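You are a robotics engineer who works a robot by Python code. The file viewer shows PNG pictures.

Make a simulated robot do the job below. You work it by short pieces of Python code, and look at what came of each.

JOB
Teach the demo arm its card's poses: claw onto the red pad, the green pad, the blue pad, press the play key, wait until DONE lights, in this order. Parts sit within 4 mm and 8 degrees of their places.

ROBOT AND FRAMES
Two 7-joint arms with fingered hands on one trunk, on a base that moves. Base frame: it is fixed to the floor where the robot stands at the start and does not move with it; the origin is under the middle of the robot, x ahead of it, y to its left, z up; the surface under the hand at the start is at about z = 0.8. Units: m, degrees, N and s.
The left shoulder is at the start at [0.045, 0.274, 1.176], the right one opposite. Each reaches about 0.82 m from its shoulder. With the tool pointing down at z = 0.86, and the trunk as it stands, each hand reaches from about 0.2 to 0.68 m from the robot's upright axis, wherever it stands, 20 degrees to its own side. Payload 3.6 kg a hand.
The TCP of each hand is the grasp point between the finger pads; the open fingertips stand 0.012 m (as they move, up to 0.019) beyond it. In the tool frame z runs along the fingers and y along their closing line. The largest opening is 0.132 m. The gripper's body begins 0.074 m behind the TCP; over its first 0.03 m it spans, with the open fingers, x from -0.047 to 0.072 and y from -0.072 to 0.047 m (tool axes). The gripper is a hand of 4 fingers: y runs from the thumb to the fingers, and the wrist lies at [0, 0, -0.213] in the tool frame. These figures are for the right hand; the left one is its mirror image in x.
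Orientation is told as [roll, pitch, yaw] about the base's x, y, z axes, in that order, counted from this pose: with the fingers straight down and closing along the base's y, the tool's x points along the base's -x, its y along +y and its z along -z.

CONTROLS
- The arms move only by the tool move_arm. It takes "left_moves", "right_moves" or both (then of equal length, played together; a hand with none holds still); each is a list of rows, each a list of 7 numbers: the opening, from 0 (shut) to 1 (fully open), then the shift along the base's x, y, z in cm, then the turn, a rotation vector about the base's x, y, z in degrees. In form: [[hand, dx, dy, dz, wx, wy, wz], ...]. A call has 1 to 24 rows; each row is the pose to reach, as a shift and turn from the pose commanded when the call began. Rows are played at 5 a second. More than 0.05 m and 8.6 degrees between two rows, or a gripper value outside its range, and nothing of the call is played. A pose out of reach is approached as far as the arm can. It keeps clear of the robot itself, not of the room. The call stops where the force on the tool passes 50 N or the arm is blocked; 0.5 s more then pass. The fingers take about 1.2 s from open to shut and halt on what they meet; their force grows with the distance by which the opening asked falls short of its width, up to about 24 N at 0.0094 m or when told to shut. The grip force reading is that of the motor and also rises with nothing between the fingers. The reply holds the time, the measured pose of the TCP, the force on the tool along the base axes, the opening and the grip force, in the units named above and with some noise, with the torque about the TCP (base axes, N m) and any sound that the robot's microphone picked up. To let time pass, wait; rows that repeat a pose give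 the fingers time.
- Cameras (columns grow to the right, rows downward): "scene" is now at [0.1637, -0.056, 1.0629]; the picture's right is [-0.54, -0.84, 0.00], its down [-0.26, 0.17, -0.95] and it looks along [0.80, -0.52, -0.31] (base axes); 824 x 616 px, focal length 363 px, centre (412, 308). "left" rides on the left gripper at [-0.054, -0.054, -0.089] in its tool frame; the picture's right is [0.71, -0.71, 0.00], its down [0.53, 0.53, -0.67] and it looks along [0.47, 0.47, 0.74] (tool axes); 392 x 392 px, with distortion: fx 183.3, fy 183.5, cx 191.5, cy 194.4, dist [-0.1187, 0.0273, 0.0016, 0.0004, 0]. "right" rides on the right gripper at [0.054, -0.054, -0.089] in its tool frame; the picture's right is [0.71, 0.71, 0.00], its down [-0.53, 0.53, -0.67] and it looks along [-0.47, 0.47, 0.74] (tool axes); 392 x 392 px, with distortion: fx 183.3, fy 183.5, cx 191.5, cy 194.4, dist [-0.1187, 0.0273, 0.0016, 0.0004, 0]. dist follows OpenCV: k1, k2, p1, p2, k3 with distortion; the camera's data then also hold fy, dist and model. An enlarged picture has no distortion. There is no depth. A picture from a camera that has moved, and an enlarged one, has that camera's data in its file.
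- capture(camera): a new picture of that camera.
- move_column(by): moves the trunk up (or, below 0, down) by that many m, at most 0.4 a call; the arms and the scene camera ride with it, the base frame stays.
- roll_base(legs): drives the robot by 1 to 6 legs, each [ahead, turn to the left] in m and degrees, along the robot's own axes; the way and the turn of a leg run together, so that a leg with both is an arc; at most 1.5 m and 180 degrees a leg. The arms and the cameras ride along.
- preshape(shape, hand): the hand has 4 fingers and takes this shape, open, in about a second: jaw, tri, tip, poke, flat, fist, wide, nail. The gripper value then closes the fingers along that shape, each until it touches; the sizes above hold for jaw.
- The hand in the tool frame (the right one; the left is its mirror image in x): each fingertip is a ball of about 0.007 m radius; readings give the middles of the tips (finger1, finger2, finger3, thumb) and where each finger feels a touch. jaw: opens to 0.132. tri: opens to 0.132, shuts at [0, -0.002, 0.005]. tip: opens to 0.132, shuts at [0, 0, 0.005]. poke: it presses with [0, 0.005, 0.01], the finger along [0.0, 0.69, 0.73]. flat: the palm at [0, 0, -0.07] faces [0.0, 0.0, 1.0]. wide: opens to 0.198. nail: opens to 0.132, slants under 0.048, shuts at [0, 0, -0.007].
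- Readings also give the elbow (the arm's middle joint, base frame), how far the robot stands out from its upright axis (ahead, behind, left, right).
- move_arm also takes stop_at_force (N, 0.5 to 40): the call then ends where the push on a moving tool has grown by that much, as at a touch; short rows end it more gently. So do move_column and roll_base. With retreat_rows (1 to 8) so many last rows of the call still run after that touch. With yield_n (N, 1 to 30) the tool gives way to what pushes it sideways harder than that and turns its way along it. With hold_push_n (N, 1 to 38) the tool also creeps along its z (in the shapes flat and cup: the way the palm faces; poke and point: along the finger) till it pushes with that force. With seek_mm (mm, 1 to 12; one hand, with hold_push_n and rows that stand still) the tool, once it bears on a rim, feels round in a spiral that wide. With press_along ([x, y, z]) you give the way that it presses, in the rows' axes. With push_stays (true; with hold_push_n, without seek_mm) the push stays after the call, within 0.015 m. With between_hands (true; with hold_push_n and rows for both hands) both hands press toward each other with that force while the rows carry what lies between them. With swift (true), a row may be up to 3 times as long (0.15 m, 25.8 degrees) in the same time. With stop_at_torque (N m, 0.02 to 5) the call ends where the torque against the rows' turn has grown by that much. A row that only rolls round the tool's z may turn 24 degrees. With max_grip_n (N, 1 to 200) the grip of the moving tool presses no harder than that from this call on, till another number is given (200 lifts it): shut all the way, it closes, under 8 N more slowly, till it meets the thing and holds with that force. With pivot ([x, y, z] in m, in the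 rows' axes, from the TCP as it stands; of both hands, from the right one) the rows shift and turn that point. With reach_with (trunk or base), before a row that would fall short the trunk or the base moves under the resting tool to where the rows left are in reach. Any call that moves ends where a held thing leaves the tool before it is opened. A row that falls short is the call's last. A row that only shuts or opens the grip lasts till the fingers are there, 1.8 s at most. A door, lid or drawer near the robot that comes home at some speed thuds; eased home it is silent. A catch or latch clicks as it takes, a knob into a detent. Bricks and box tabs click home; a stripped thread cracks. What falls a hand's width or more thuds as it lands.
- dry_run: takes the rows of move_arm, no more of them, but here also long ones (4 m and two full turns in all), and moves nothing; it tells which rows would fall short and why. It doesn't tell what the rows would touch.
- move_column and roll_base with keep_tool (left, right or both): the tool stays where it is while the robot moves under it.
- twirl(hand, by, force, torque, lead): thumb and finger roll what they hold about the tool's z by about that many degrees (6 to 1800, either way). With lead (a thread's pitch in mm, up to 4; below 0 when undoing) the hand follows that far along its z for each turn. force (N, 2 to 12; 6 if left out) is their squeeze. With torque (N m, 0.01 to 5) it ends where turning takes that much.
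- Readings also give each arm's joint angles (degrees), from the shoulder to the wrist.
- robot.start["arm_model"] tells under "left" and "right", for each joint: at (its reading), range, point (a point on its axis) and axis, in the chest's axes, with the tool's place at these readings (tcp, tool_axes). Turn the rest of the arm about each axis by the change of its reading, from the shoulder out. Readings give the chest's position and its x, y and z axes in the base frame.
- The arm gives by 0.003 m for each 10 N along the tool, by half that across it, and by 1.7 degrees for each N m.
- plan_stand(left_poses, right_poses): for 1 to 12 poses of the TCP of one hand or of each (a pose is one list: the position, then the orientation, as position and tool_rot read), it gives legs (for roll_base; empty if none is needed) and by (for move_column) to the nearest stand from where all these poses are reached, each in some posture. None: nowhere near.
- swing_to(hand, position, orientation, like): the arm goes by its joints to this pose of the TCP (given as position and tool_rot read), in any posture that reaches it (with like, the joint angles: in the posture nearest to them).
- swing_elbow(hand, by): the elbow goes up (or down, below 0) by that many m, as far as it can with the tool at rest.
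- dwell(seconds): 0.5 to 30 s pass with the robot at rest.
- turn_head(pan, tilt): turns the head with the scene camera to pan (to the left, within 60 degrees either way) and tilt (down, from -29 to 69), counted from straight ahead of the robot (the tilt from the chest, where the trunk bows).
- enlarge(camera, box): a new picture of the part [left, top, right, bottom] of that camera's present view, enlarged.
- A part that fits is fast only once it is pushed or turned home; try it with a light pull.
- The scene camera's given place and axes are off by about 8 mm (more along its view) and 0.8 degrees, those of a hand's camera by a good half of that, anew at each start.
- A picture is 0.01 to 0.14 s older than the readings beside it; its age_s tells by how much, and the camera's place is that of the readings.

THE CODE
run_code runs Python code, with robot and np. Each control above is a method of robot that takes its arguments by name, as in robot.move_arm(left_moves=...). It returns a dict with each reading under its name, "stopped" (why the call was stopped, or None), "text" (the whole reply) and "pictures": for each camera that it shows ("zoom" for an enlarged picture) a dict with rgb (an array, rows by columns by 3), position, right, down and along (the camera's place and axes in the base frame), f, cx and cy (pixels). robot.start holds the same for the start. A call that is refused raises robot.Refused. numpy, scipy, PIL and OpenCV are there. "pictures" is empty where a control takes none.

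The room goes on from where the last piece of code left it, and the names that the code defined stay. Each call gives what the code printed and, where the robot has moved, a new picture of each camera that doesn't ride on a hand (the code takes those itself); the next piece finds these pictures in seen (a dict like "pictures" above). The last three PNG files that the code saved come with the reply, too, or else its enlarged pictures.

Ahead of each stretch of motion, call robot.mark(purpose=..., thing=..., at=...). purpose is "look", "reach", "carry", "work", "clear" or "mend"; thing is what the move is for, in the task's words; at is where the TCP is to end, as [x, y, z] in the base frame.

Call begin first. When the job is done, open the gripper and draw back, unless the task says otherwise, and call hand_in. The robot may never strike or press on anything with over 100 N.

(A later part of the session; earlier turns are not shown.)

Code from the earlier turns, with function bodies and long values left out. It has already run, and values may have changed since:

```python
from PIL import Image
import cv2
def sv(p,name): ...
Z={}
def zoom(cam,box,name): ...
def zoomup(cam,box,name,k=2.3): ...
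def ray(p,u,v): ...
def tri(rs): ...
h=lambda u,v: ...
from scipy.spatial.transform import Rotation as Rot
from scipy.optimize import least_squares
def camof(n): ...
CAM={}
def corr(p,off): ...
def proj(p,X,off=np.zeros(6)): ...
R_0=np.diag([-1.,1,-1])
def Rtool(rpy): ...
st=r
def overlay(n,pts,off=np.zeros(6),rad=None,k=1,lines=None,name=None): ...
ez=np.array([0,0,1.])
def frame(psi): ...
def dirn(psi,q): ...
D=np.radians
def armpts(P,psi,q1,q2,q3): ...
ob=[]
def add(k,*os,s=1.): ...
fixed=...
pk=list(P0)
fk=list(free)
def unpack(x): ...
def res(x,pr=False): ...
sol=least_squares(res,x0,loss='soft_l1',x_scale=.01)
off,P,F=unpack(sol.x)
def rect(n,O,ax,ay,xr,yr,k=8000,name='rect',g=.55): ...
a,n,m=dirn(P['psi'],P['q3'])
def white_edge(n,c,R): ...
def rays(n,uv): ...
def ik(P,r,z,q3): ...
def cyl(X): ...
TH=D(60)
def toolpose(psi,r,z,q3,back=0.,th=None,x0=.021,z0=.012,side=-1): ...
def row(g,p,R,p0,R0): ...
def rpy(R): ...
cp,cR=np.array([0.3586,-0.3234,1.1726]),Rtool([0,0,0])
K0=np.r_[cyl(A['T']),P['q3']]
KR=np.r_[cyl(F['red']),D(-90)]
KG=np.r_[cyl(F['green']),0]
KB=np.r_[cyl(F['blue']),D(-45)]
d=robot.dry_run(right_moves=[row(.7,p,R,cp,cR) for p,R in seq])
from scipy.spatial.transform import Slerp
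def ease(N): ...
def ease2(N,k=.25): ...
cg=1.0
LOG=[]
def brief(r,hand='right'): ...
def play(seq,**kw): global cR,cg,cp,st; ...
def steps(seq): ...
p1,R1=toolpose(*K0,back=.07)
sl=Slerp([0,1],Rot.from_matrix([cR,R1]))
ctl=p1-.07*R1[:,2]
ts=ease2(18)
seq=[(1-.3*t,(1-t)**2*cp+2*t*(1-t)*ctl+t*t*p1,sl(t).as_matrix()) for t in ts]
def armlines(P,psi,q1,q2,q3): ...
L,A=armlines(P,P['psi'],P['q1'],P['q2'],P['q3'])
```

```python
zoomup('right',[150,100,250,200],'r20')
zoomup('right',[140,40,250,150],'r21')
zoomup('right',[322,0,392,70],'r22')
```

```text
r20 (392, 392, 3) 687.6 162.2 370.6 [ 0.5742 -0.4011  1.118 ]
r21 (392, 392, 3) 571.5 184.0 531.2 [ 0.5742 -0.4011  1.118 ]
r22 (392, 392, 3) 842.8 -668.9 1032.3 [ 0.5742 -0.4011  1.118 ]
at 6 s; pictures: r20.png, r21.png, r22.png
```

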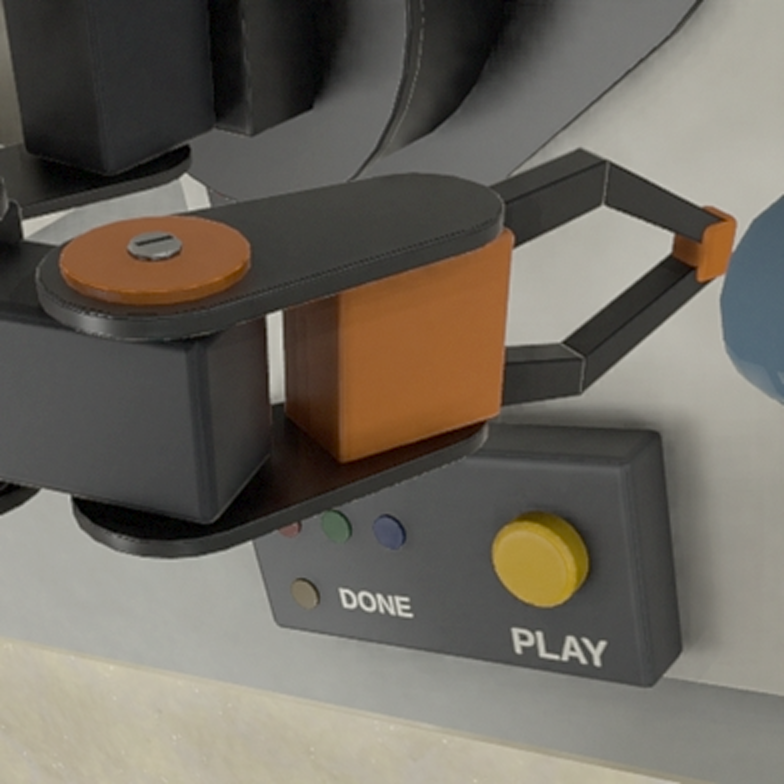

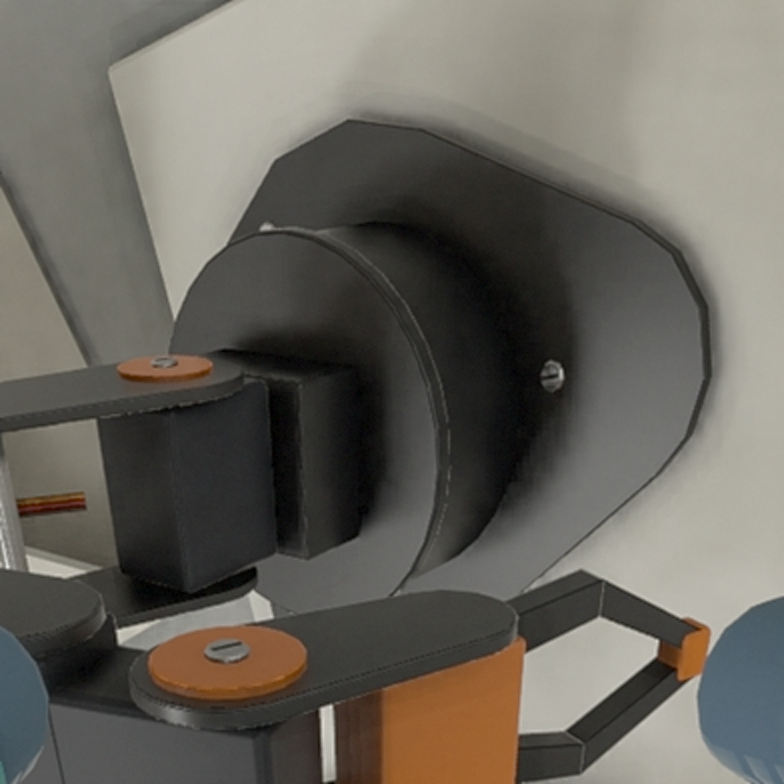

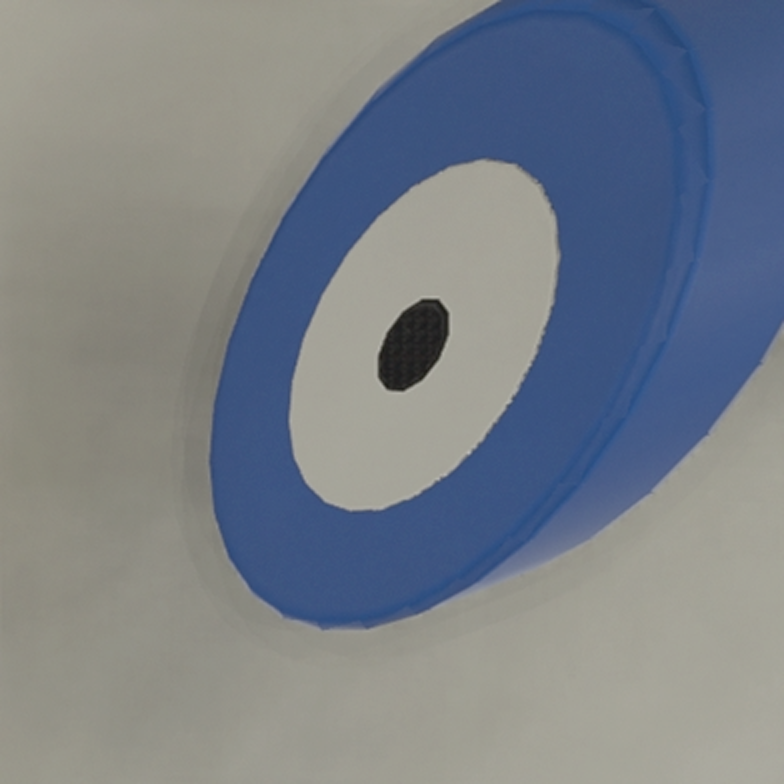

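```python
zoomup('right',[35,80,145,190],'r23')
zoomup('right',[175,135,245,205],'r24')
zoom('scene',[560,100,780,300],'s20');CAM['s20']='s'
```

```text
r23 (392, 392, 3) 550.6 532.7 397.8 [ 0.5742 -0.4011  1.118 ]
r24 (392, 392, 3) 1004.4 91.8 333.2 [ 0.5742 -0.4011  1.118 ]
s20 (616, 824, 3) {'position': array([ 0.1789, -0.0143,  1.0648]), 'right': array([-1.385e-01, -9.904e-01,  1.000e-04]), 'down': array([-0.3397,  0.0474, -0.9394]), 'along': array([ 0.9303, -0.1301, -0.343 ]), 'f': np.float64(1117.7), 'cx': np.float64(-382.6), 'cy': np.float64(640.6), 'age_s': np.float64(0.069)}
at 6 s; pictures: r23.png, r24.png, s20.png
```

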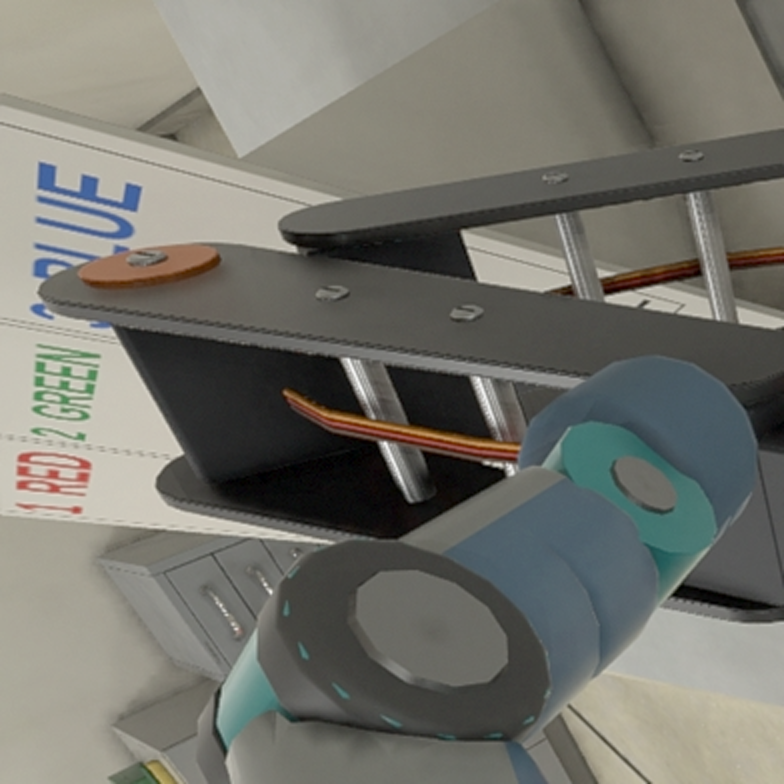

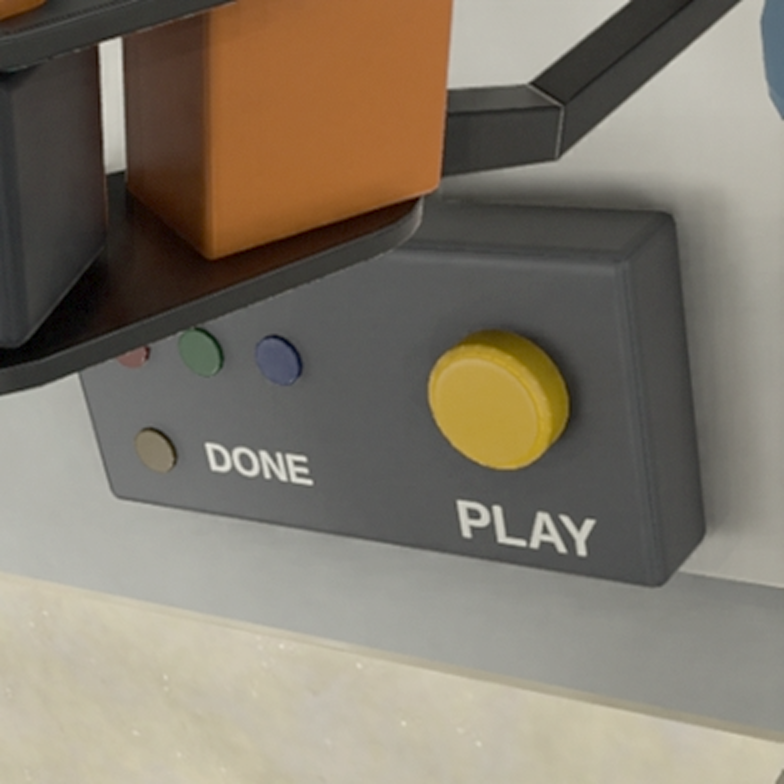

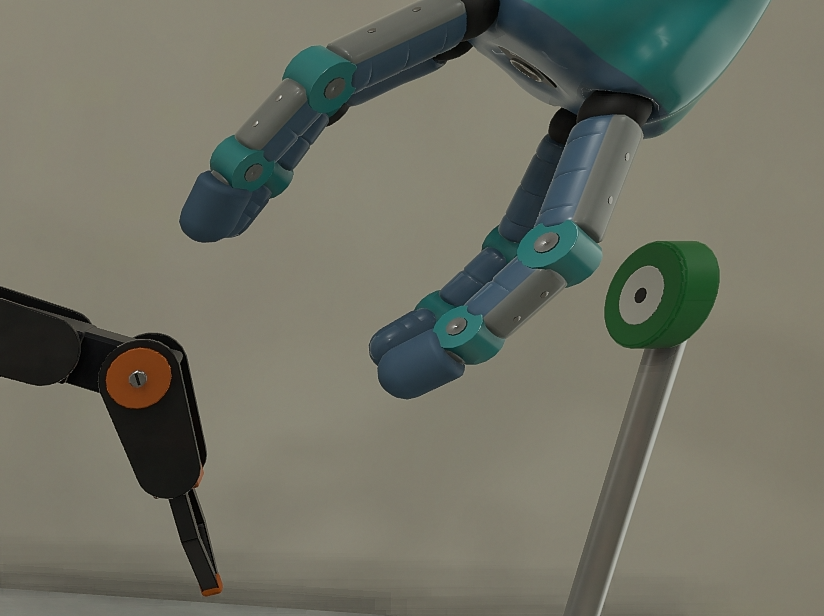

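```python
_armpts0=armpts
def armpts(P,psi,q1,q2,q3):
    A=_armpts0(P,psi,q1,q2,q3);e,m=frame(psi);a,n,_=dirn(psi,q3);c=lambda x,y,z:A['W']+x*a+y*n+z*m
    for k,w in dict(shoulder='w1',elbow='w2',wrist='w3',f1='w4',f2='w4',u1='w5',u2='w5').items(): A[k+'F']=A[k]-2*P[w]*m
    A['kBF']=c(P['ka'],-P['kh'],-P['kw']);A['tBF']=c(P['L3'],-P['th'],-P['tw']);A['bBNb']=c(P['ba0'],-P['bh'],P['bw'])
    return A
add('wristF',('r20',*h(154,243)),('r21',*h(226,649)),s=.8);add('shoulderF',('r21',*h(164,361)),s=.8);add('elbowF',('r23',*h(146,257)),s=.8)
add('f1F',('r23',*h(332,291)),s=.8);add('f2F',('r23',*h(467,311)),s=.8);add('u1F',('r23',*h(555,176)),s=.8);add('u2F',('r23',*h(691,154)),s=.8)
add('ps1',('r21',*h(550,376)),s=.8);add('cFL',('r21',*h(109,68)),s=1.5);add('blue',('r22',*h(413.5,345)),s=1.5)
add('play',('r24',*h(489,407)),('r20',*h(534,564)),s=1);add('lampb',('r24',*h(277,360)),s=.8);add('lampg',('r24',*h(199,352)),s=.8);add('done',('r24',*h(154,450)),s=.8)
add('bFF',('r20',*h(516,232)),s=2);add('bFN',('r20',*h(502,416)),s=2);add('bBN',('r20',*h(340,464)),s=2);add('bBNb',('r20',*h(284,413)),s=2)
add('kTF',('r20',*h(607,162)),s=1.5);add('kBF',('r20',*h(581,148)),s=1.5);add('kTN',('r20',*h(581,393)),s=1.5)
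add('tTF',('r20',*h(738,217)),s=2);add('tTN',('r20',*h(727,273)),s=2);add('tBF',('r20',*h(714,205)),s=2)
add('pTFR',('r21',*h(301,379)),s=2);add('pTNR',('r21',*h(306,559)),s=2);add('pBFR',('r21',*h(357,368)),s=2.5);add('pBNR',('r21',*h(358,534)),s=2.5)
add('wrist',('s20',137.5,378.5),s=.7);add('green',('s20',640.5,295.5),s=.7)
Rr=Rtool(st['right_tool_rot']);tips2=np.array(st['right_position'])+np.array(st['right_fingertips'])@Rr.T
for i in range(4): print(i,proj(Z['s20'],tips2[i],off['scene']).round(1))
def gid(n): return (camof(n),)+tuple(np.round(Z[n]['position'],4))
def fit(x0=None,pr=True):
    G=sorted({gid(o[1]) for o in ob}|{gid(f[1]) for f in fixed});nb=12+len(pk)+3*len(fk)
    def res(x,pr=False):
        off,P,F=unpack(x);A=armpts(P,P['psi'],P['q1'],P['q2'],P['q3']);A.update(F);r=[]
        go={g:x[nb+6*i:nb+6*i+6] for i,g in enumerate(G)};cc={}
        def pj(n,X):
            g=gid(n)
            if g not in cc: cc[g]=corr(Z[n],off[g[0]]+go[g])
            o,R=cc[g];q=(X-o)@R;return np.array([Z[n]['cx'],Z[n]['cy']])+Z[n]['f']*q[:2]/q[2]
        for k,n,u,v,s in ob:
            e=pj(n,A[k])-(u,v);r+=list(e/s)
            if pr and np.abs(e/s).max()>1.8: print(k,n,e.round(1))
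        for X,n,u,v,s in fixed:
            e=pj(n,X)-(u,v);r+=list(e/s)
            if pr: print(n,e.round(1),end='; ')
        r+=list(off['scene']/np.r_[.004,.004,.007,[D(.5)]*3])+list(off['right']/np.r_[.003,.003,.004,[D(.3)]*3])
        for g in G: r+=list(go[g]/(np.r_[[.0006]*3,[D(.1)]*3] if g[0]=='right' else np.r_[[.0003]*3,[D(.05)]*3]))
        for k in('cFR','cNR','cNL','cFL'): r.append((F[k][2]-P['zb'])/.0005)
        for k in('bfoot','gfoot'): r.append((F[k][2]-P['zb']-.003)/.001)
        for k in('lampb','lampg','done'): r.append((F[k][2]-P['zl'])/.0002)
        r.append((F['ps1'][2]-F['ps2'][2])/.0002)
        if pr:
            print()
            for g in G: print(g[0],(go[g][:3]*1000).round(1),np.degrees(go[g][3:]).round(2))
        return np.array(r)
    x=np.r_[x0[:nb],np.zeros(6*len(G))]
    s=least_squares(res,x,loss='soft_l1',x_scale=.01,max_nfev=25);res(s.x,pr)
    off,P,F=unpack(s.x);sd=np.sqrt(np.diag(np.linalg.inv(s.jac.T@s.jac)));so,sP,sF=unpack(sd)
    for k in off: print(k,(off[k][:3]*1000).round(1),np.degrees(off[k][3:]).round(2))
    print({k:float(round(np.degrees(v),2) if k in('psi','q1','q2','q3') else round(v,4)) for k,v in P.items()})
    for k in ('red','green','blue','play','bfoot','gfoot'):
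        d=F[k][:2]-(P['bx'],P['by']);print(k,F[k].round(4),(sF[k]*1000).round(1),'r',np.hypot(*d).round(4),'az',np.degrees(np.arctan2(d[1],d[0])).round(2))
    return s,off,P,F,{g:s.x[nb+6*i:nb+6*i+6] for i,g in enumerate(G)}
sol,off,P,F,GO=fit(sol.x)
L,A=armlines(P,P['psi'],P['q1'],P['q2'],P['q3']);print({k:A[k].round(4) for k in 'SEWT'})
overlay('s20',tips2,off['scene'],rad=.007,lines=L,k=2)
overlay('R2',tips2,off['right'],rad=.007,k=3,lines=L)
```

```text
0 [[391.9 347.8]]
1 [[404.2 371.6]]
2 [[215.7 224.9]]
3 [[229.3 221.1]]
pTNR b5 [0.6 3. ]
f1 [-7.2 -2.5]; f1 [ 3.3 -1.6]; f1 [2.6 1.3]; f2 [12.2 -3.9]; r9 [25.1  3.5]; r10 [-20.1  13.8]; r11 [ 3.5 -3.2]; r11 [ 0.8 -2.4]; 
right [ 0.4 -0.4 -0.1] [0.   0.05 0.1 ]
right [-0.4  0.3  0. ] [-0.03 -0.09 -0.05]
scene [-0.1  0.   0.2] [-0.    0.01 -0.02]
scene [ 0.  -0.  -0.2] [-0.   -0.02  0.03]
scene [0.1 0.  0. ] [-0.    0.01 -0.  ]
scene [ 5.4  0.8 -2. ] [-0.53 -0.65  0.23]
right [ -0.1  -2.1 -10.4] [-0.26 -0.25  0.29]
{'bx': 0.6473, 'by': -0.1875, 'zs': 0.905, 'L1': 0.1502, 'L2': 0.1604, 'L3': 0.0897, 'psi': -127.72, 'q1': 108.04, 'q2': -14.0, 'q3': -65.89, 'w1': 0.026, 'w2': 0.0219, 'w3': 0.0182, 'w4': 0.0207, 'w5': 0.0246, 'tf1': 0.0452, 'tf2': 0.0754, 'tu1': 0.0752, 'tu2': 0.0451, 'pa': 0.0218, 'pw': 0.0199, 'pz0': 0.8601, 'pz1': 0.8822, 'ba0': 0.02, 'ba1': 0.0457, 'bw': 0.0127, 'bh': 0.0077, 'ka': 0.064, 'kw': 0.0167, 'kh': 0.0027, 'tw': 0.0041, 'th': 0.003, 'zb': 0.8107, 'zl': 0.8351}
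red [ 0.4574 -0.2774  0.8371] [0.9 0.9 1. ] r 0.2101 az -154.66
green [ 0.573  -0.4703  1.0347] [1.2 1.4 0.9] r 0.2924 az -104.72
blue [ 0.5873 -0.4167  0.8677] [1.1 1.3 1.1] r 0.2369 az -104.67
play [ 0.4936 -0.1689  0.8404] [0.8 0.8 1. ] r 0.1548 az 173.09
bfoot [ 0.5851 -0.4271  0.8137] [2.3 2.5 1.7] r 0.2476 az -104.55
gfoot [ 0.5698 -0.4849  0.8137] [2.3 2.8 1.7] r 0.3074 az -104.6
{'S': array([ 0.6473, -0.1875,  0.905 ]), 'E': array([ 0.6758, -0.1507,  1.0478]), 'W': array([ 0.5805, -0.2738,  1.009 ]), 'T': array([ 0.5581, -0.3028,  0.9271])}
at 6 s; pictures: ov_s20.png, ov_R2.png
```

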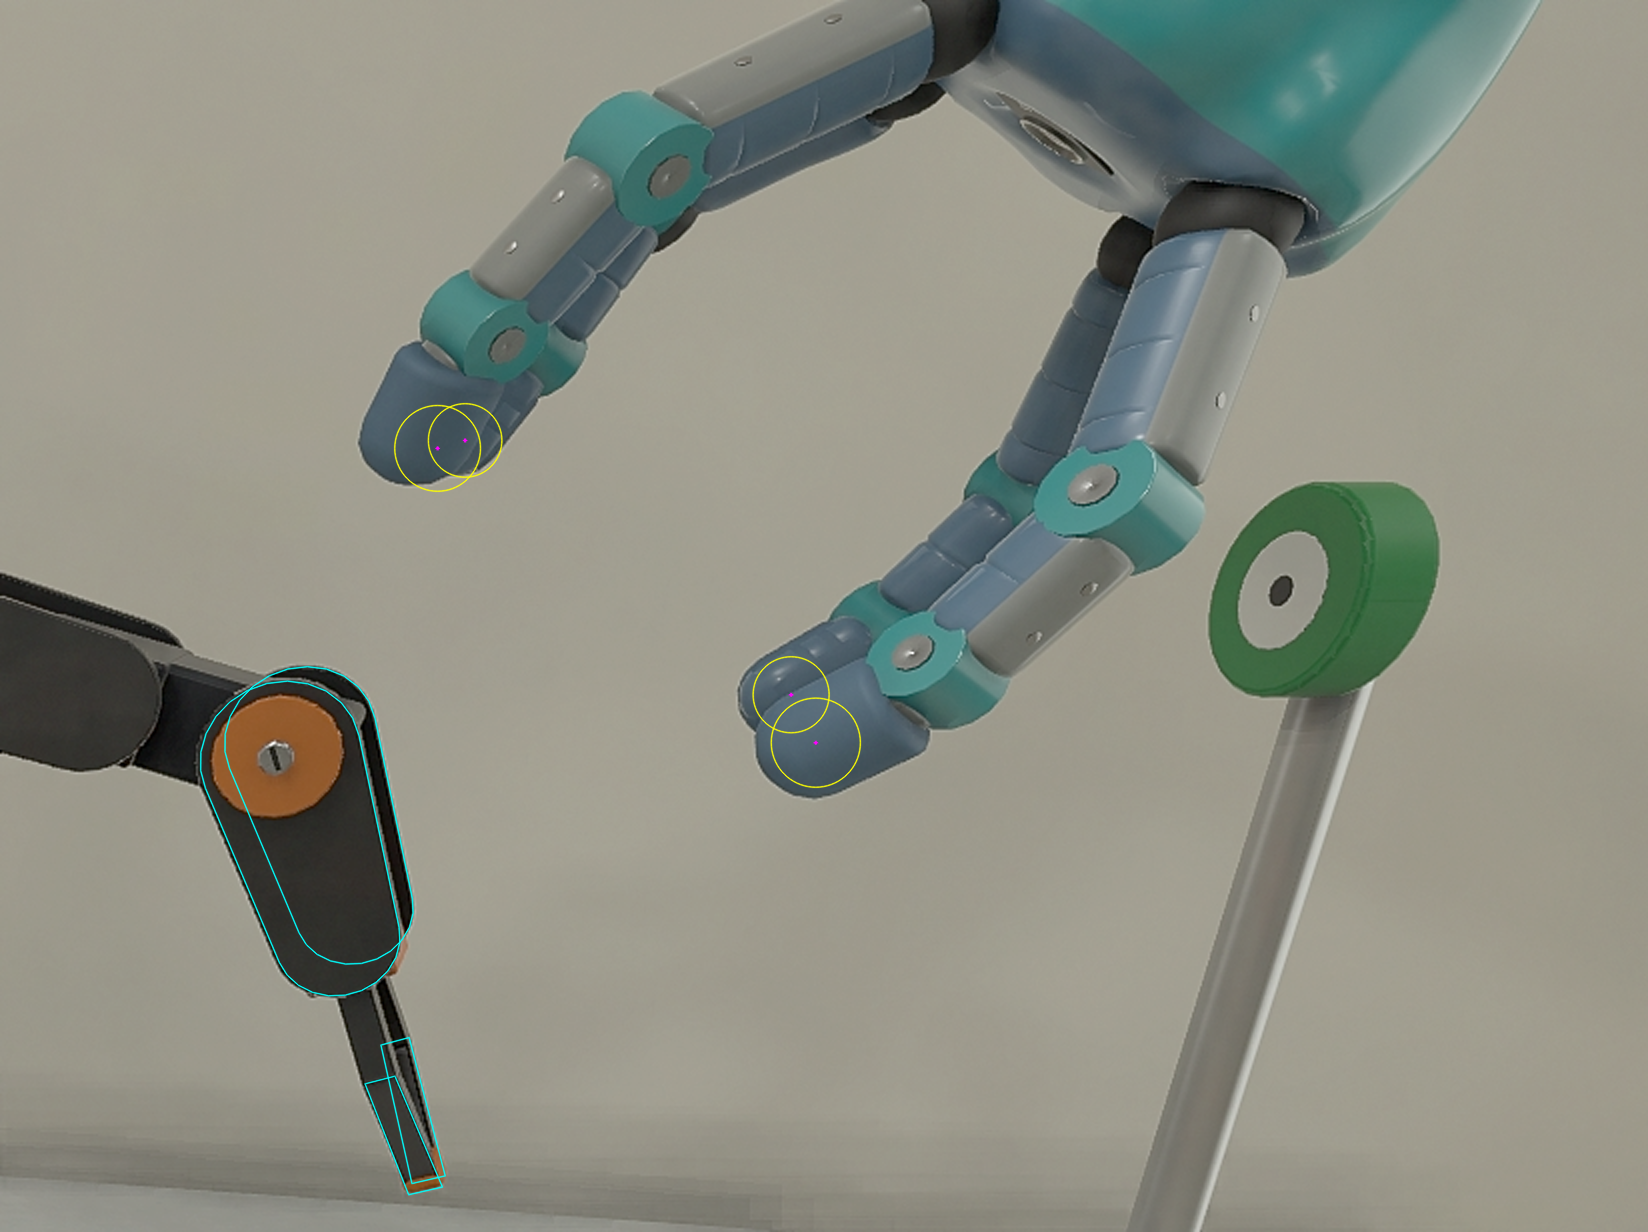

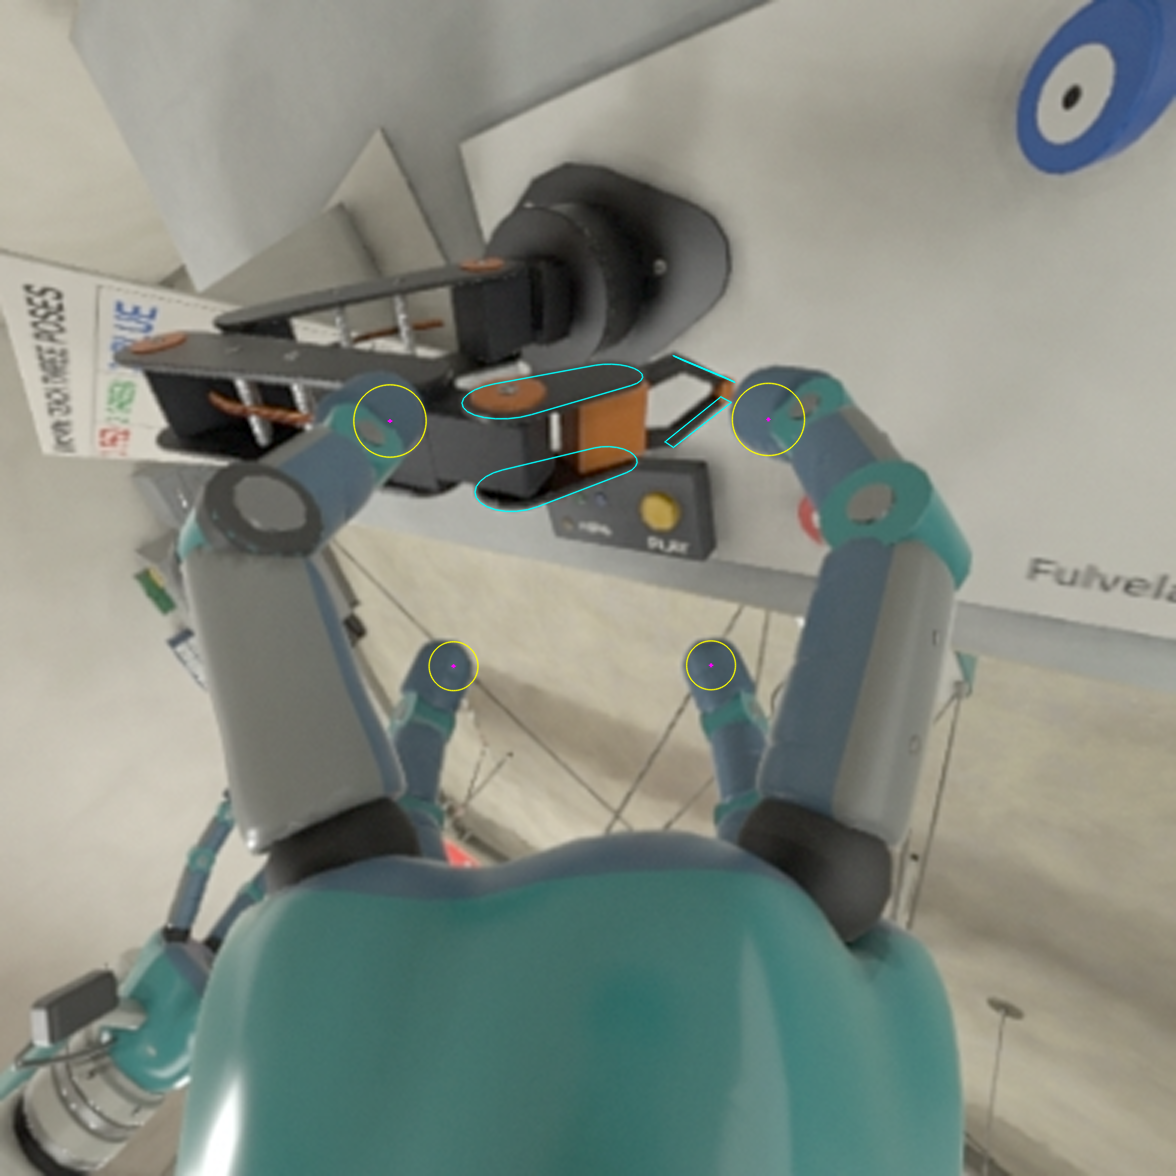

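```python
zoom('scene',[604,0,824,200],'s21');CAM['s21']='s'
a,n,m=dirn(P['psi'],P['q3']);zt=cR[:,2];xp=a*np.sin(TH)+n*np.cos(TH)
rect('s21',np.array(st['right_position']),-zt,xp,(-.02,.24),(-.08,.08),k=4000,name='s21',g=.8)
for th in(57,60,63):
    p,R=toolpose(*cyl(F['blue']),D(-45),th=D(th),x0=.018,z0=.010)
    e,_=frame(cyl(F['green'])[0])
    q=(F['green']+.0195*ez-p)@R;q2=(F['green']-.0195*ez-p)@R;print(th,np.hypot(*q[:2]).round(4),q[2].round(3),np.hypot(*q2[:2]).round(4),q2[2].round(3))
```

```text
s21 (616, 824, 3) {'position': array([ 0.1789, -0.0143,  1.0648]), 'right': array([-1.385e-01, -9.904e-01,  1.000e-04]), 'down': array([-0.3397,  0.0474, -0.9394]), 'along': array([ 0.9303, -0.1301, -0.343 ]), 'f': np.float64(1117.7), 'cx': np.float64(-445.0), 'cy': np.float64(948.6), 'age_s': np.float64(0.069)}
57 0.0727 -0.155 0.0808 -0.117
60 0.065 -0.16 0.0751 -0.122
63 0.0571 -0.164 0.0691 -0.127
at 6 s; pictures: s21.png
```

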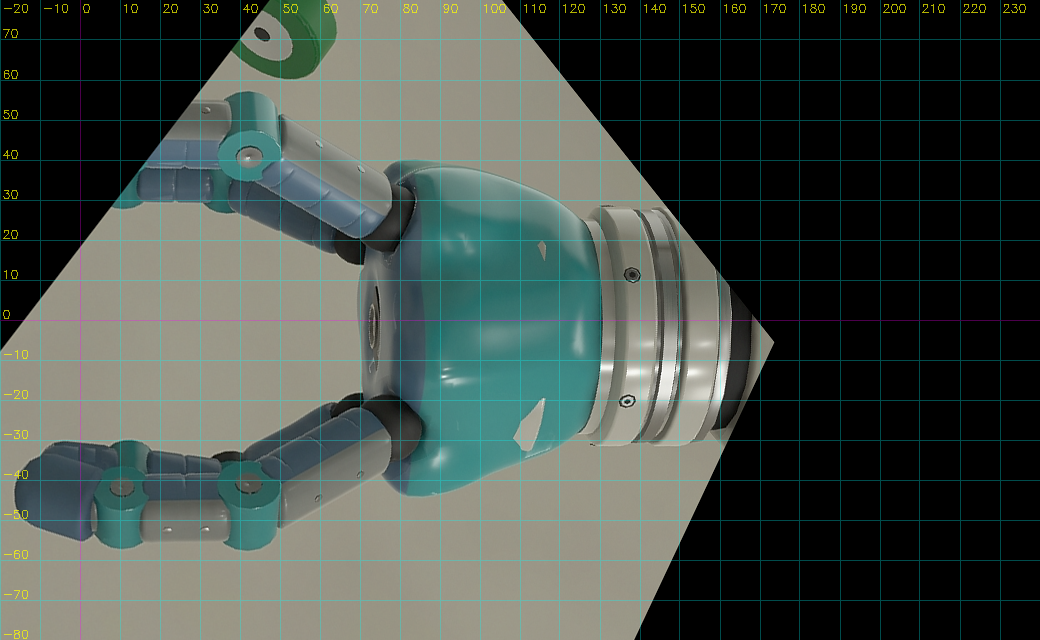

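```python
X0,Z0=.018,.010
def tp(K,back=0.): return toolpose(*K,back=back,x0=X0,z0=Z0)
K0=np.r_[cyl(A['T']),P['q3']]
p1,R1=tp(K0);sl=Slerp([0,1],Rot.from_matrix([cR,R1]))
ctl=p1-.04*R1[:,2]
seq=[(.7-.12*t,(1-t)**2*cp+2*t*(1-t)*ctl+t*t*p1,sl(t).as_matrix()) for t in ease(8)]
print(steps(seq))
robot.mark(purpose="reach",thing="the demo arm's claw",at=list(map(float,p1)))
r=play(seq)
def tips(): return np.array(st['right_position'])+np.array(st['right_fingertips'])@Rtool(st['right_tool_rot']).T
zoom('scene',[530,160,680,305],'s30');CAM['s30']='s'
overlay('s30',tips(),off['scene'],rad=.007,lines=L)
zoomup('right',[110,100,290,260],'r30');overlay('r30',tips(),off['right'],rad=.007,lines=L,k=2)
```

```text
[0.013 0.045]
t 8.1 stopped None pos [ 0.5733 -0.2812  0.9922] err mm [-1.9 -0.5  1.9] err deg [-0.1  0.1 -0.3]
 F [-0.7, -0.1, 0.1] T [0.01, 0.02, 0.0] gap 0.0762 grip 0.0 q [62.1, 67.3, -51.3, 90.8, -83.0, 61.1, 25.5]
 tips [[0.0445, 0.0, 0.006], [0.0001, 0.0445, 0.0049], [-0.0447, 0.0008, 0.0049], [0.0006, -0.0449, 0.0044]] chest [0.0052, 0.0007, 1.1529]
 | right joints allow a turn about the tool's z of: [150.0, -190.0]
s30 (616, 824, 3) {'position': array([ 0.1789, -0.0143,  1.0648]), 'right': array([-1.385e-01, -9.904e-01,  1.000e-04]), 'down': array([-0.3397,  0.0474, -0.9393]), 'along': array([ 0.9303, -0.1301, -0.343 ]), 'f': np.float64(1541.7), 'cx': np.float64(-407.9), 'cy': np.float64(628.7), 'age_s': np.float64(0.077)}
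r30 (392, 392, 3) 374.7 176.5 229.1 [ 0.6027 -0.3674  1.0644]
at 8 s; pictures: scene, ov_s30.png, r30.png, ov_r30.png
```

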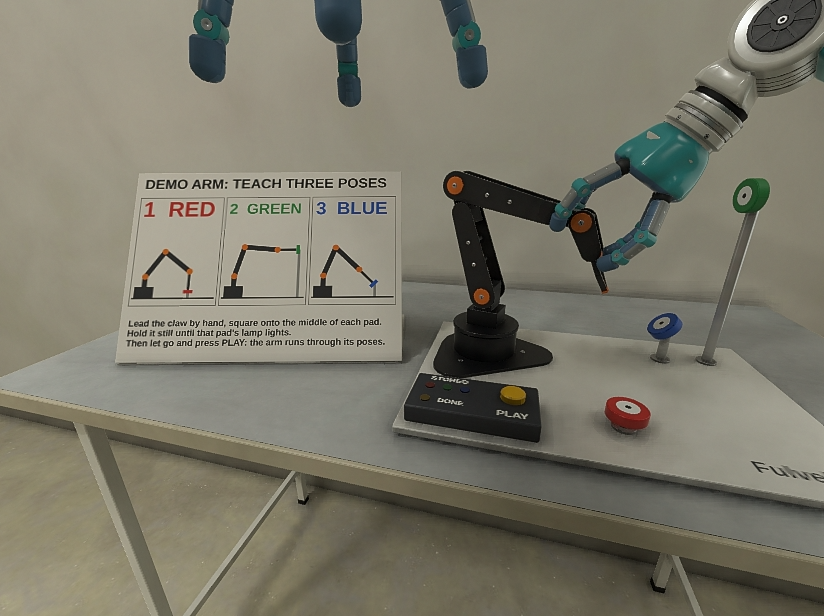

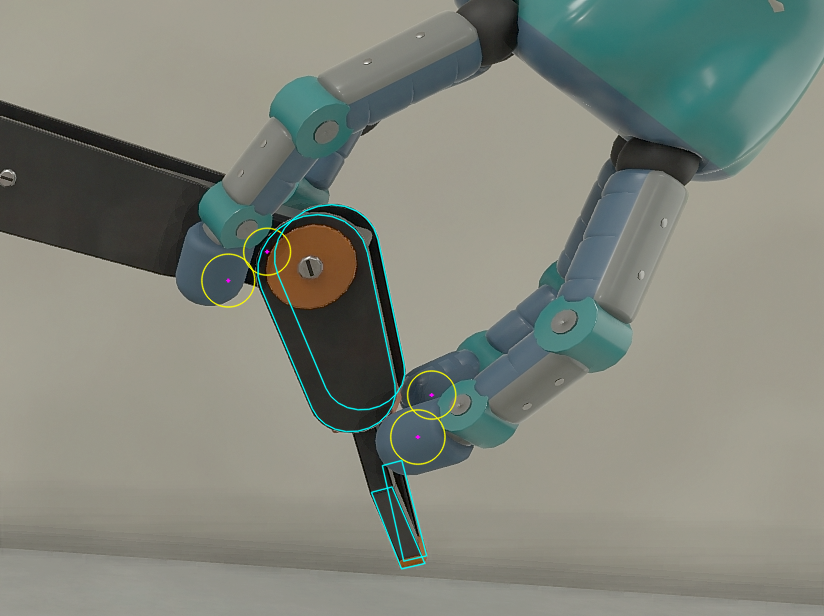

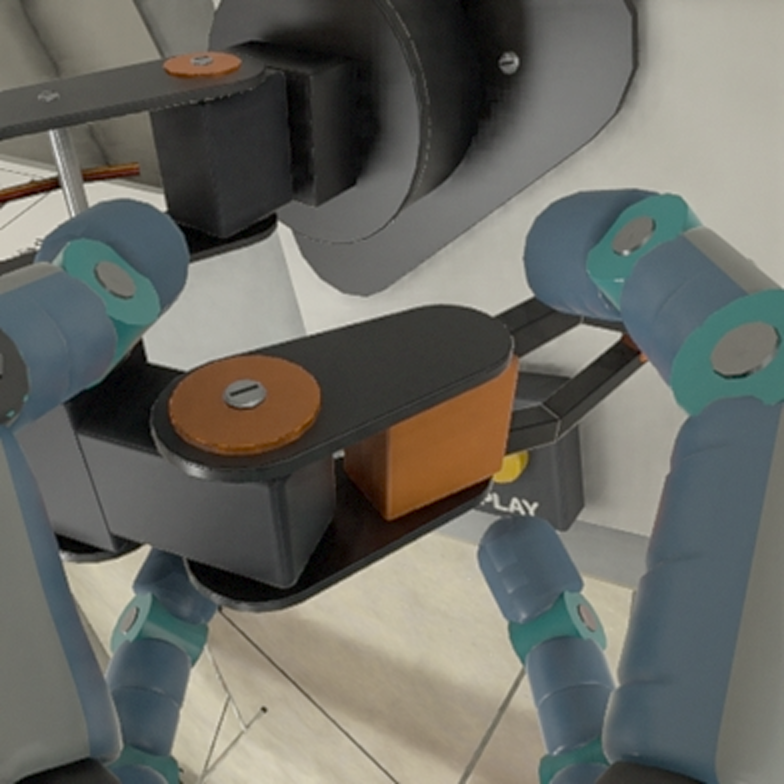

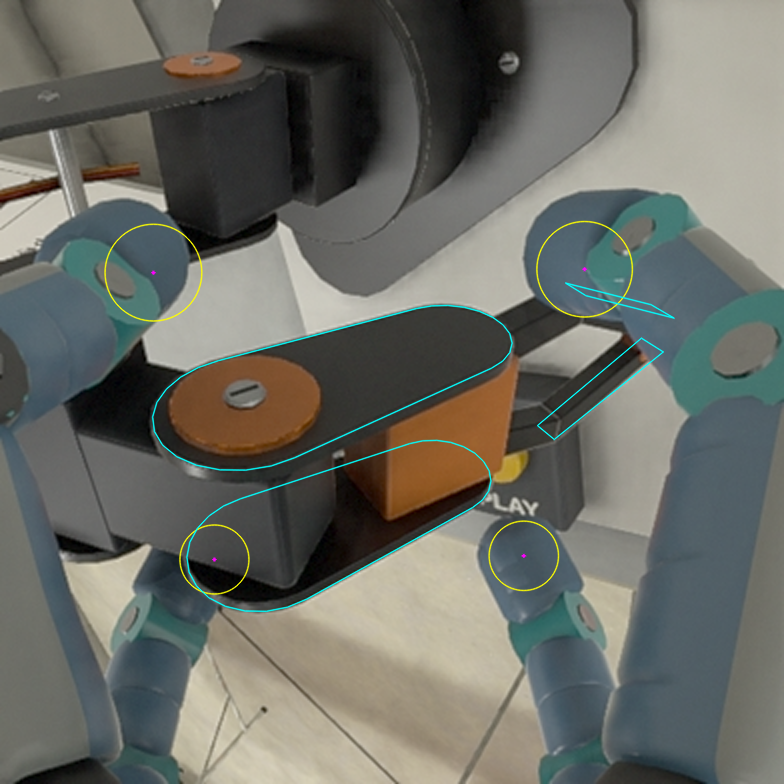

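```python
add('wristF',('r30',*h(244,391)),s=.8);add('shoulderF',('r30',*h(202,60)),s=.8);add('ps1',('r30',*h(508,62)),s=.8);add('u2F',('r30',*h(49,95)),s=.8)
add('bBN',('r30',*h(388,520)),s=2);add('bFN',('r30',*h(504,471)),s=2);add('bFF',('r30',*h(519,358)),s=2);add('wrist',('s30',310.5,267),s=.7)
p1=cp+np.array([.0015,.0002,-.0015])
seq=[(g,p1,cR) for g in(.52,.45,.39,.34,.30,.30,.30)]
robot.mark(purpose="reach",thing="the demo arm's claw",at=list(map(float,p1)))
r=play(seq)
zoom('scene',[530,160,680,305],'s31');CAM['s31']='s'
overlay('s31',tips(),off['scene'],rad=.007,lines=L)
zoomup('right',[110,100,290,260],'r31');overlay('r31',tips(),off['right'],rad=.007,lines=L,k=2)
```

```text
t 10.1 stopped None pos [ 0.5752 -0.2807  0.9899] err mm [-1.5 -0.2  1.1] err deg [-0.1  0.2 -0.3]
 F [0.0, 1.7, 0.6] T [-0.08, 0.07, -0.01] gap 0.0468 grip 18.6 q [62.2, 67.0, -51.5, 90.5, -83.2, 61.2, 25.5]
 tips [[0.028, -0.0001, 0.0041], [-0.0005, 0.0281, 0.0042], [-0.0282, -0.001, 0.0041], [0.0001, -0.0278, 0.0044]] chest [0.0056, 0.0009, 1.1529]
 | right_mean force: [0.09, 1.11, 0.08]
 | right_touch: [[0.025, 0.0029, 0.0042], [0.0035, 0.0249, 0.0047], [-0.0249, -0.002, 0.0037], [-0.0019, -0.0235, 0.0029]]
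 | right joints allow a turn about the tool's z of: [150.0, -190.0]
s31 (616, 824, 3) {'position': array([ 0.1792, -0.0141,  1.0647]), 'right': array([-1.385e-01, -9.904e-01,  3.000e-04]), 'down': array([-0.34  ,  0.0472, -0.9392]), 'along': array([ 0.9302, -0.1302, -0.3433]), 'f': np.float64(1541.7), 'cx': np.float64(-407.9), 'cy': np.float64(628.7), 'age_s': np.float64(0.092)}
r31 (392, 392, 3) 374.7 176.5 229.1 [ 0.6047 -0.368   1.0616]
at 10 s; pictures: scene, ov_s31.png, r31.png, ov_r31.png
```

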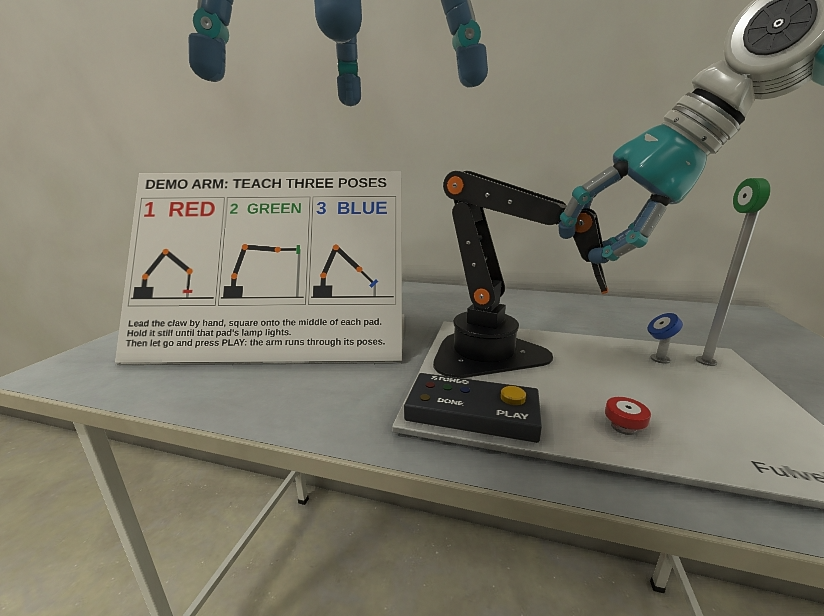

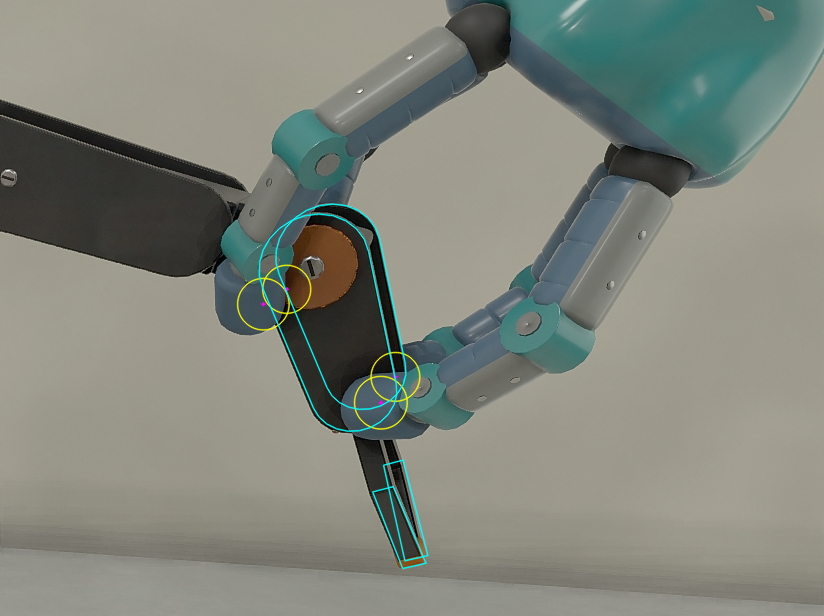

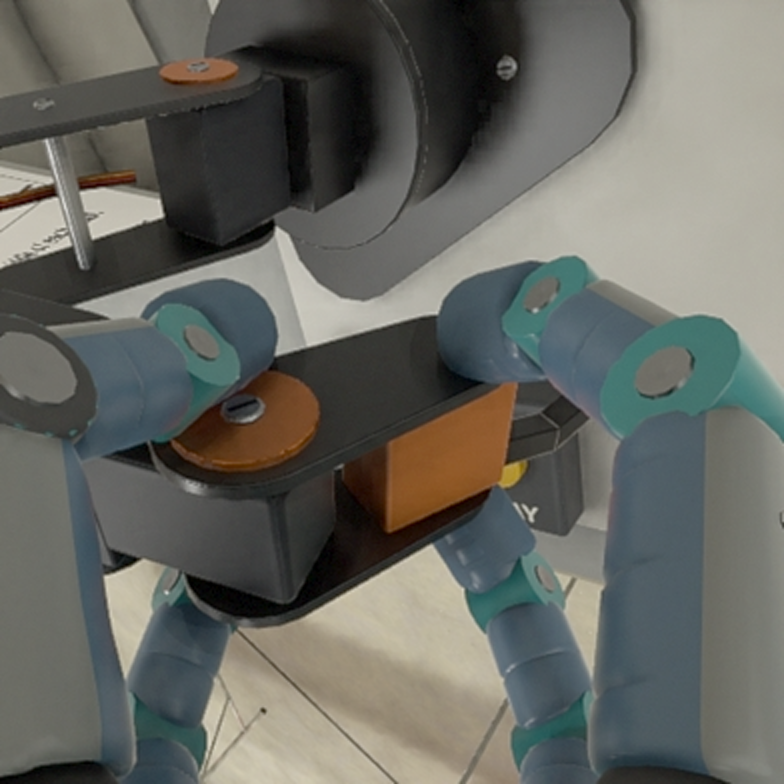

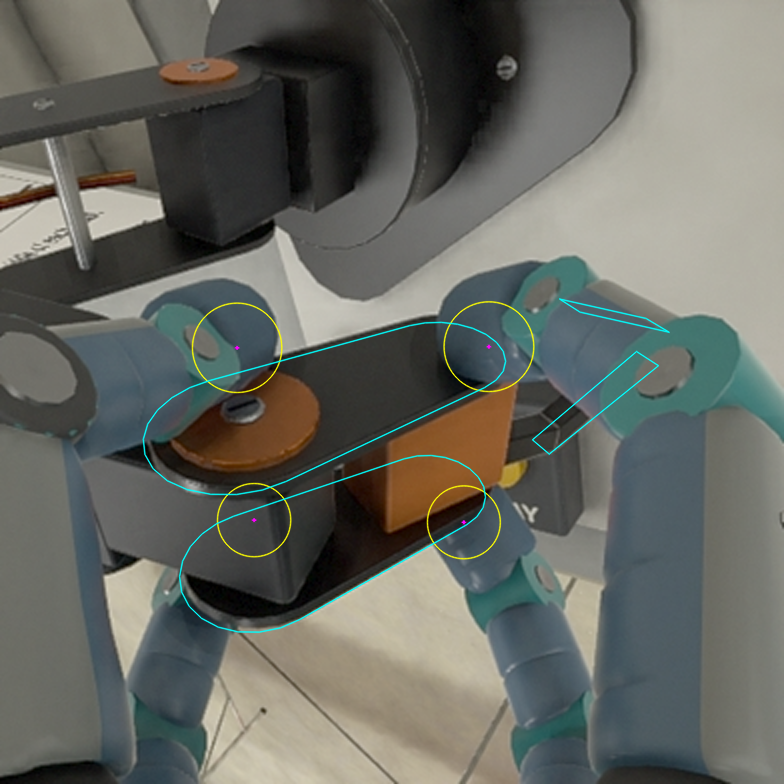

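```python
def state(obl,q0,statics=()):
    cams=sorted({gid(o[1]) for o in list(obl)+list(statics)})
    def rs(x):
        A=armpts(P,*x[:4]);A.update(F);r=[]
        for k,n,u,v,s in list(obl)+list(statics):
            i=cams.index(gid(n));r+=list((proj(Z[n],A[k],off[camof(n)]+x[4+6*i:10+6*i])[0]-(u,v))/s)
        for i,g in enumerate(cams): r+=list(x[4+6*i:10+6*i]/(np.r_[[.0007]*3,[D(.12)]*3] if g[0]=='right' else np.r_[[.0003]*3,[D(.05)]*3]))
        r+=list((x[:4]-q0)/D(3))
        return np.array(r)
    s=least_squares(rs,np.r_[q0,np.zeros(6*len(cams))],x_scale=.01);A=armpts(P,*s.x[:4])
    print('q',np.degrees(s.x[:4]).round(2),'tip',A['T'].round(4),'res',np.abs(s.fun).max().round(1),[(c[0],(s.x[4+6*i:7+6*i]*1000).round(1)) for i,c in enumerate(cams)])
    return s.x[:4],A
q0=np.array([P[k] for k in('psi','q1','q2','q3')])
qg,Ag=state([('wrist','s31',312,267.5,.7),('f2','s31',8.5,177.5,1),('tBN','s31',402,570,2),('tTN','s31',424,564,2),('wristF','r31',*h(243,406),.8),('bBN','r31',*h(388,532),1.2),('bFN','r31',*h(502,482),1.2),('shoulderF','r31',*h(198,67),.8),('u2F','r31',*h(43,103),.8)],q0,[('ps1','r31',*h(506,67),.8)])
def clawframe(K):
    psi,r,z,q3=K;a,n,m=dirn(psi,q3);return np.array([P['bx'],P['by'],z])+r*frame(psi)[0],np.c_[a,n,m]
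def setgrasp(q,A):
    global Gp,GR,err,Kc
    Kc=np.r_[cyl(A['T']),q[3]];T,C=clawframe(Kc);pm=np.array(st['right_position'])
    Gp=C.T@(pm-T);GR=C.T@cR;err=pm-cp;print('Gp',(Gp*1000).round(1),'err',(err*1000).round(1))
def tk(K):
    T,C=clawframe(K);return T+C@Gp-err,C@GR
setgrasp(qg,Ag)
KR=np.r_[cyl(F['red']),D(-90)];KG=np.r_[cyl(F['green']),0];KB=np.r_[cyl(F['blue']),D(-45)]
def backK(K,d): return K+np.array([0,-d*np.cos(K[3]),-d*np.sin(K[3]),0])
def bez(Ks,t):
    Ks=[np.array(k) for k in Ks]
    while len(Ks)>1: Ks=[a+(b-a)*t for a,b in zip(Ks[:-1],Ks[1:])]
    return Ks[0]
Ks=[bez([Kc,backK(KR,.06),backK(KR,.010)],t) for t in ease2(20)]
for K in Ks[::3]: print(np.degrees(K[0]).round(1),K[1:3].round(3),np.degrees(ik(P,*K[1:])).round(1))
seq=[(.30,*tk(K)) for K in Ks];print(steps(seq))
robot.mark(purpose="carry",thing="the claw onto the red pad",at=list(map(float,tk(KR)[0])))
r=play(seq,stop_at_force=20);Kc=Ks[-1]
q=np.r_[Kc[0],ik(P,*Kc[1:])];L,A=armlines(P,*q)
zoom('scene',[540,270,740,440],'s40');CAM['s40']='s'
overlay('s40',[F['red'],A['wrist']],off['scene'],lines=L)
zoomup('right',[110,70,310,260],'r40');overlay('r40',[F['red'],A['wristF']],off['right'],lines=L,k=2)
```

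```text
q [-127.37  107.99  -14.2   -66.02] tip [ 0.5589 -0.3032  0.9265] res 1.1 [('right', array([-0.8,  0.4, -0.4])), ('scene', array([0. , 0. , 0.1]))]
Gp [-69.2   0.4   0.7] err [-1.5 -0.2  1.1]
-127.7 [0.146 0.926] [107.4 -14.5 -66.3]
-132.9 [0.159 0.92 ] [ 99.  -17.6 -70.9]
-141.3 [0.179 0.907] [ 85.6 -21.9 -78.3]
-147.9 [0.194 0.892] [ 74.7 -25.4 -84. ]
-152.2 [0.204 0.875] [ 66.2 -28.9 -87.9]
-154.4 [0.209 0.857] [ 60.1 -33.3 -89.7]
-154.7 [0.21  0.848] [ 57.6 -36.  -90. ]
[0.013 3.871]
t 17.2 stopped None pos [ 0.4585 -0.2775  0.9182] err mm [ 0.3 -0.7  3. ] err deg [-0.2  0.1 -0.1]
 F [1.8, 0.6, 0.7] T [0.03, 0.02, -0.09] gap 0.0468 grip 19.3 q [11.5, 68.9, -28.3, 131.8, -154.3, 40.4, 89.3]
 tips [[0.028, -0.0001, 0.0041], [-0.0005, 0.0281, 0.0042], [-0.0282, -0.001, 0.0041], [0.0001, -0.0278, 0.0044]] chest [0.0052, 0.0008, 1.1533]
 | right_touch: [[0.0248, 0.0028, 0.004], [0.0032, 0.025, 0.0052], [-0.0258, -0.0013, 0.0033], [-0.0018, -0.0247, 0.0029]]
 | right joints allow a turn about the tool's z of: [160.0, -270.0]
s40 (616, 824, 3) {'position': array([ 0.1789, -0.0142,  1.0652]), 'right': array([-1.384e-01, -9.904e-01,  2.000e-04]), 'down': array([-0.3397,  0.0473, -0.9393]), 'along': array([ 0.9303, -0.1301, -0.343 ]), 'f': np.float64(1315.0), 'cx': np.float64(-414.2), 'cy': np.float64(137.7), 'age_s': np.float64(0.088)}
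r40 (392, 392, 3) 326.9 157.7 257.0 [ 0.421  -0.3776  0.9632]
at 17 s; pictures: scene, ov_s40.png, r40.png, ov_r40.png
```

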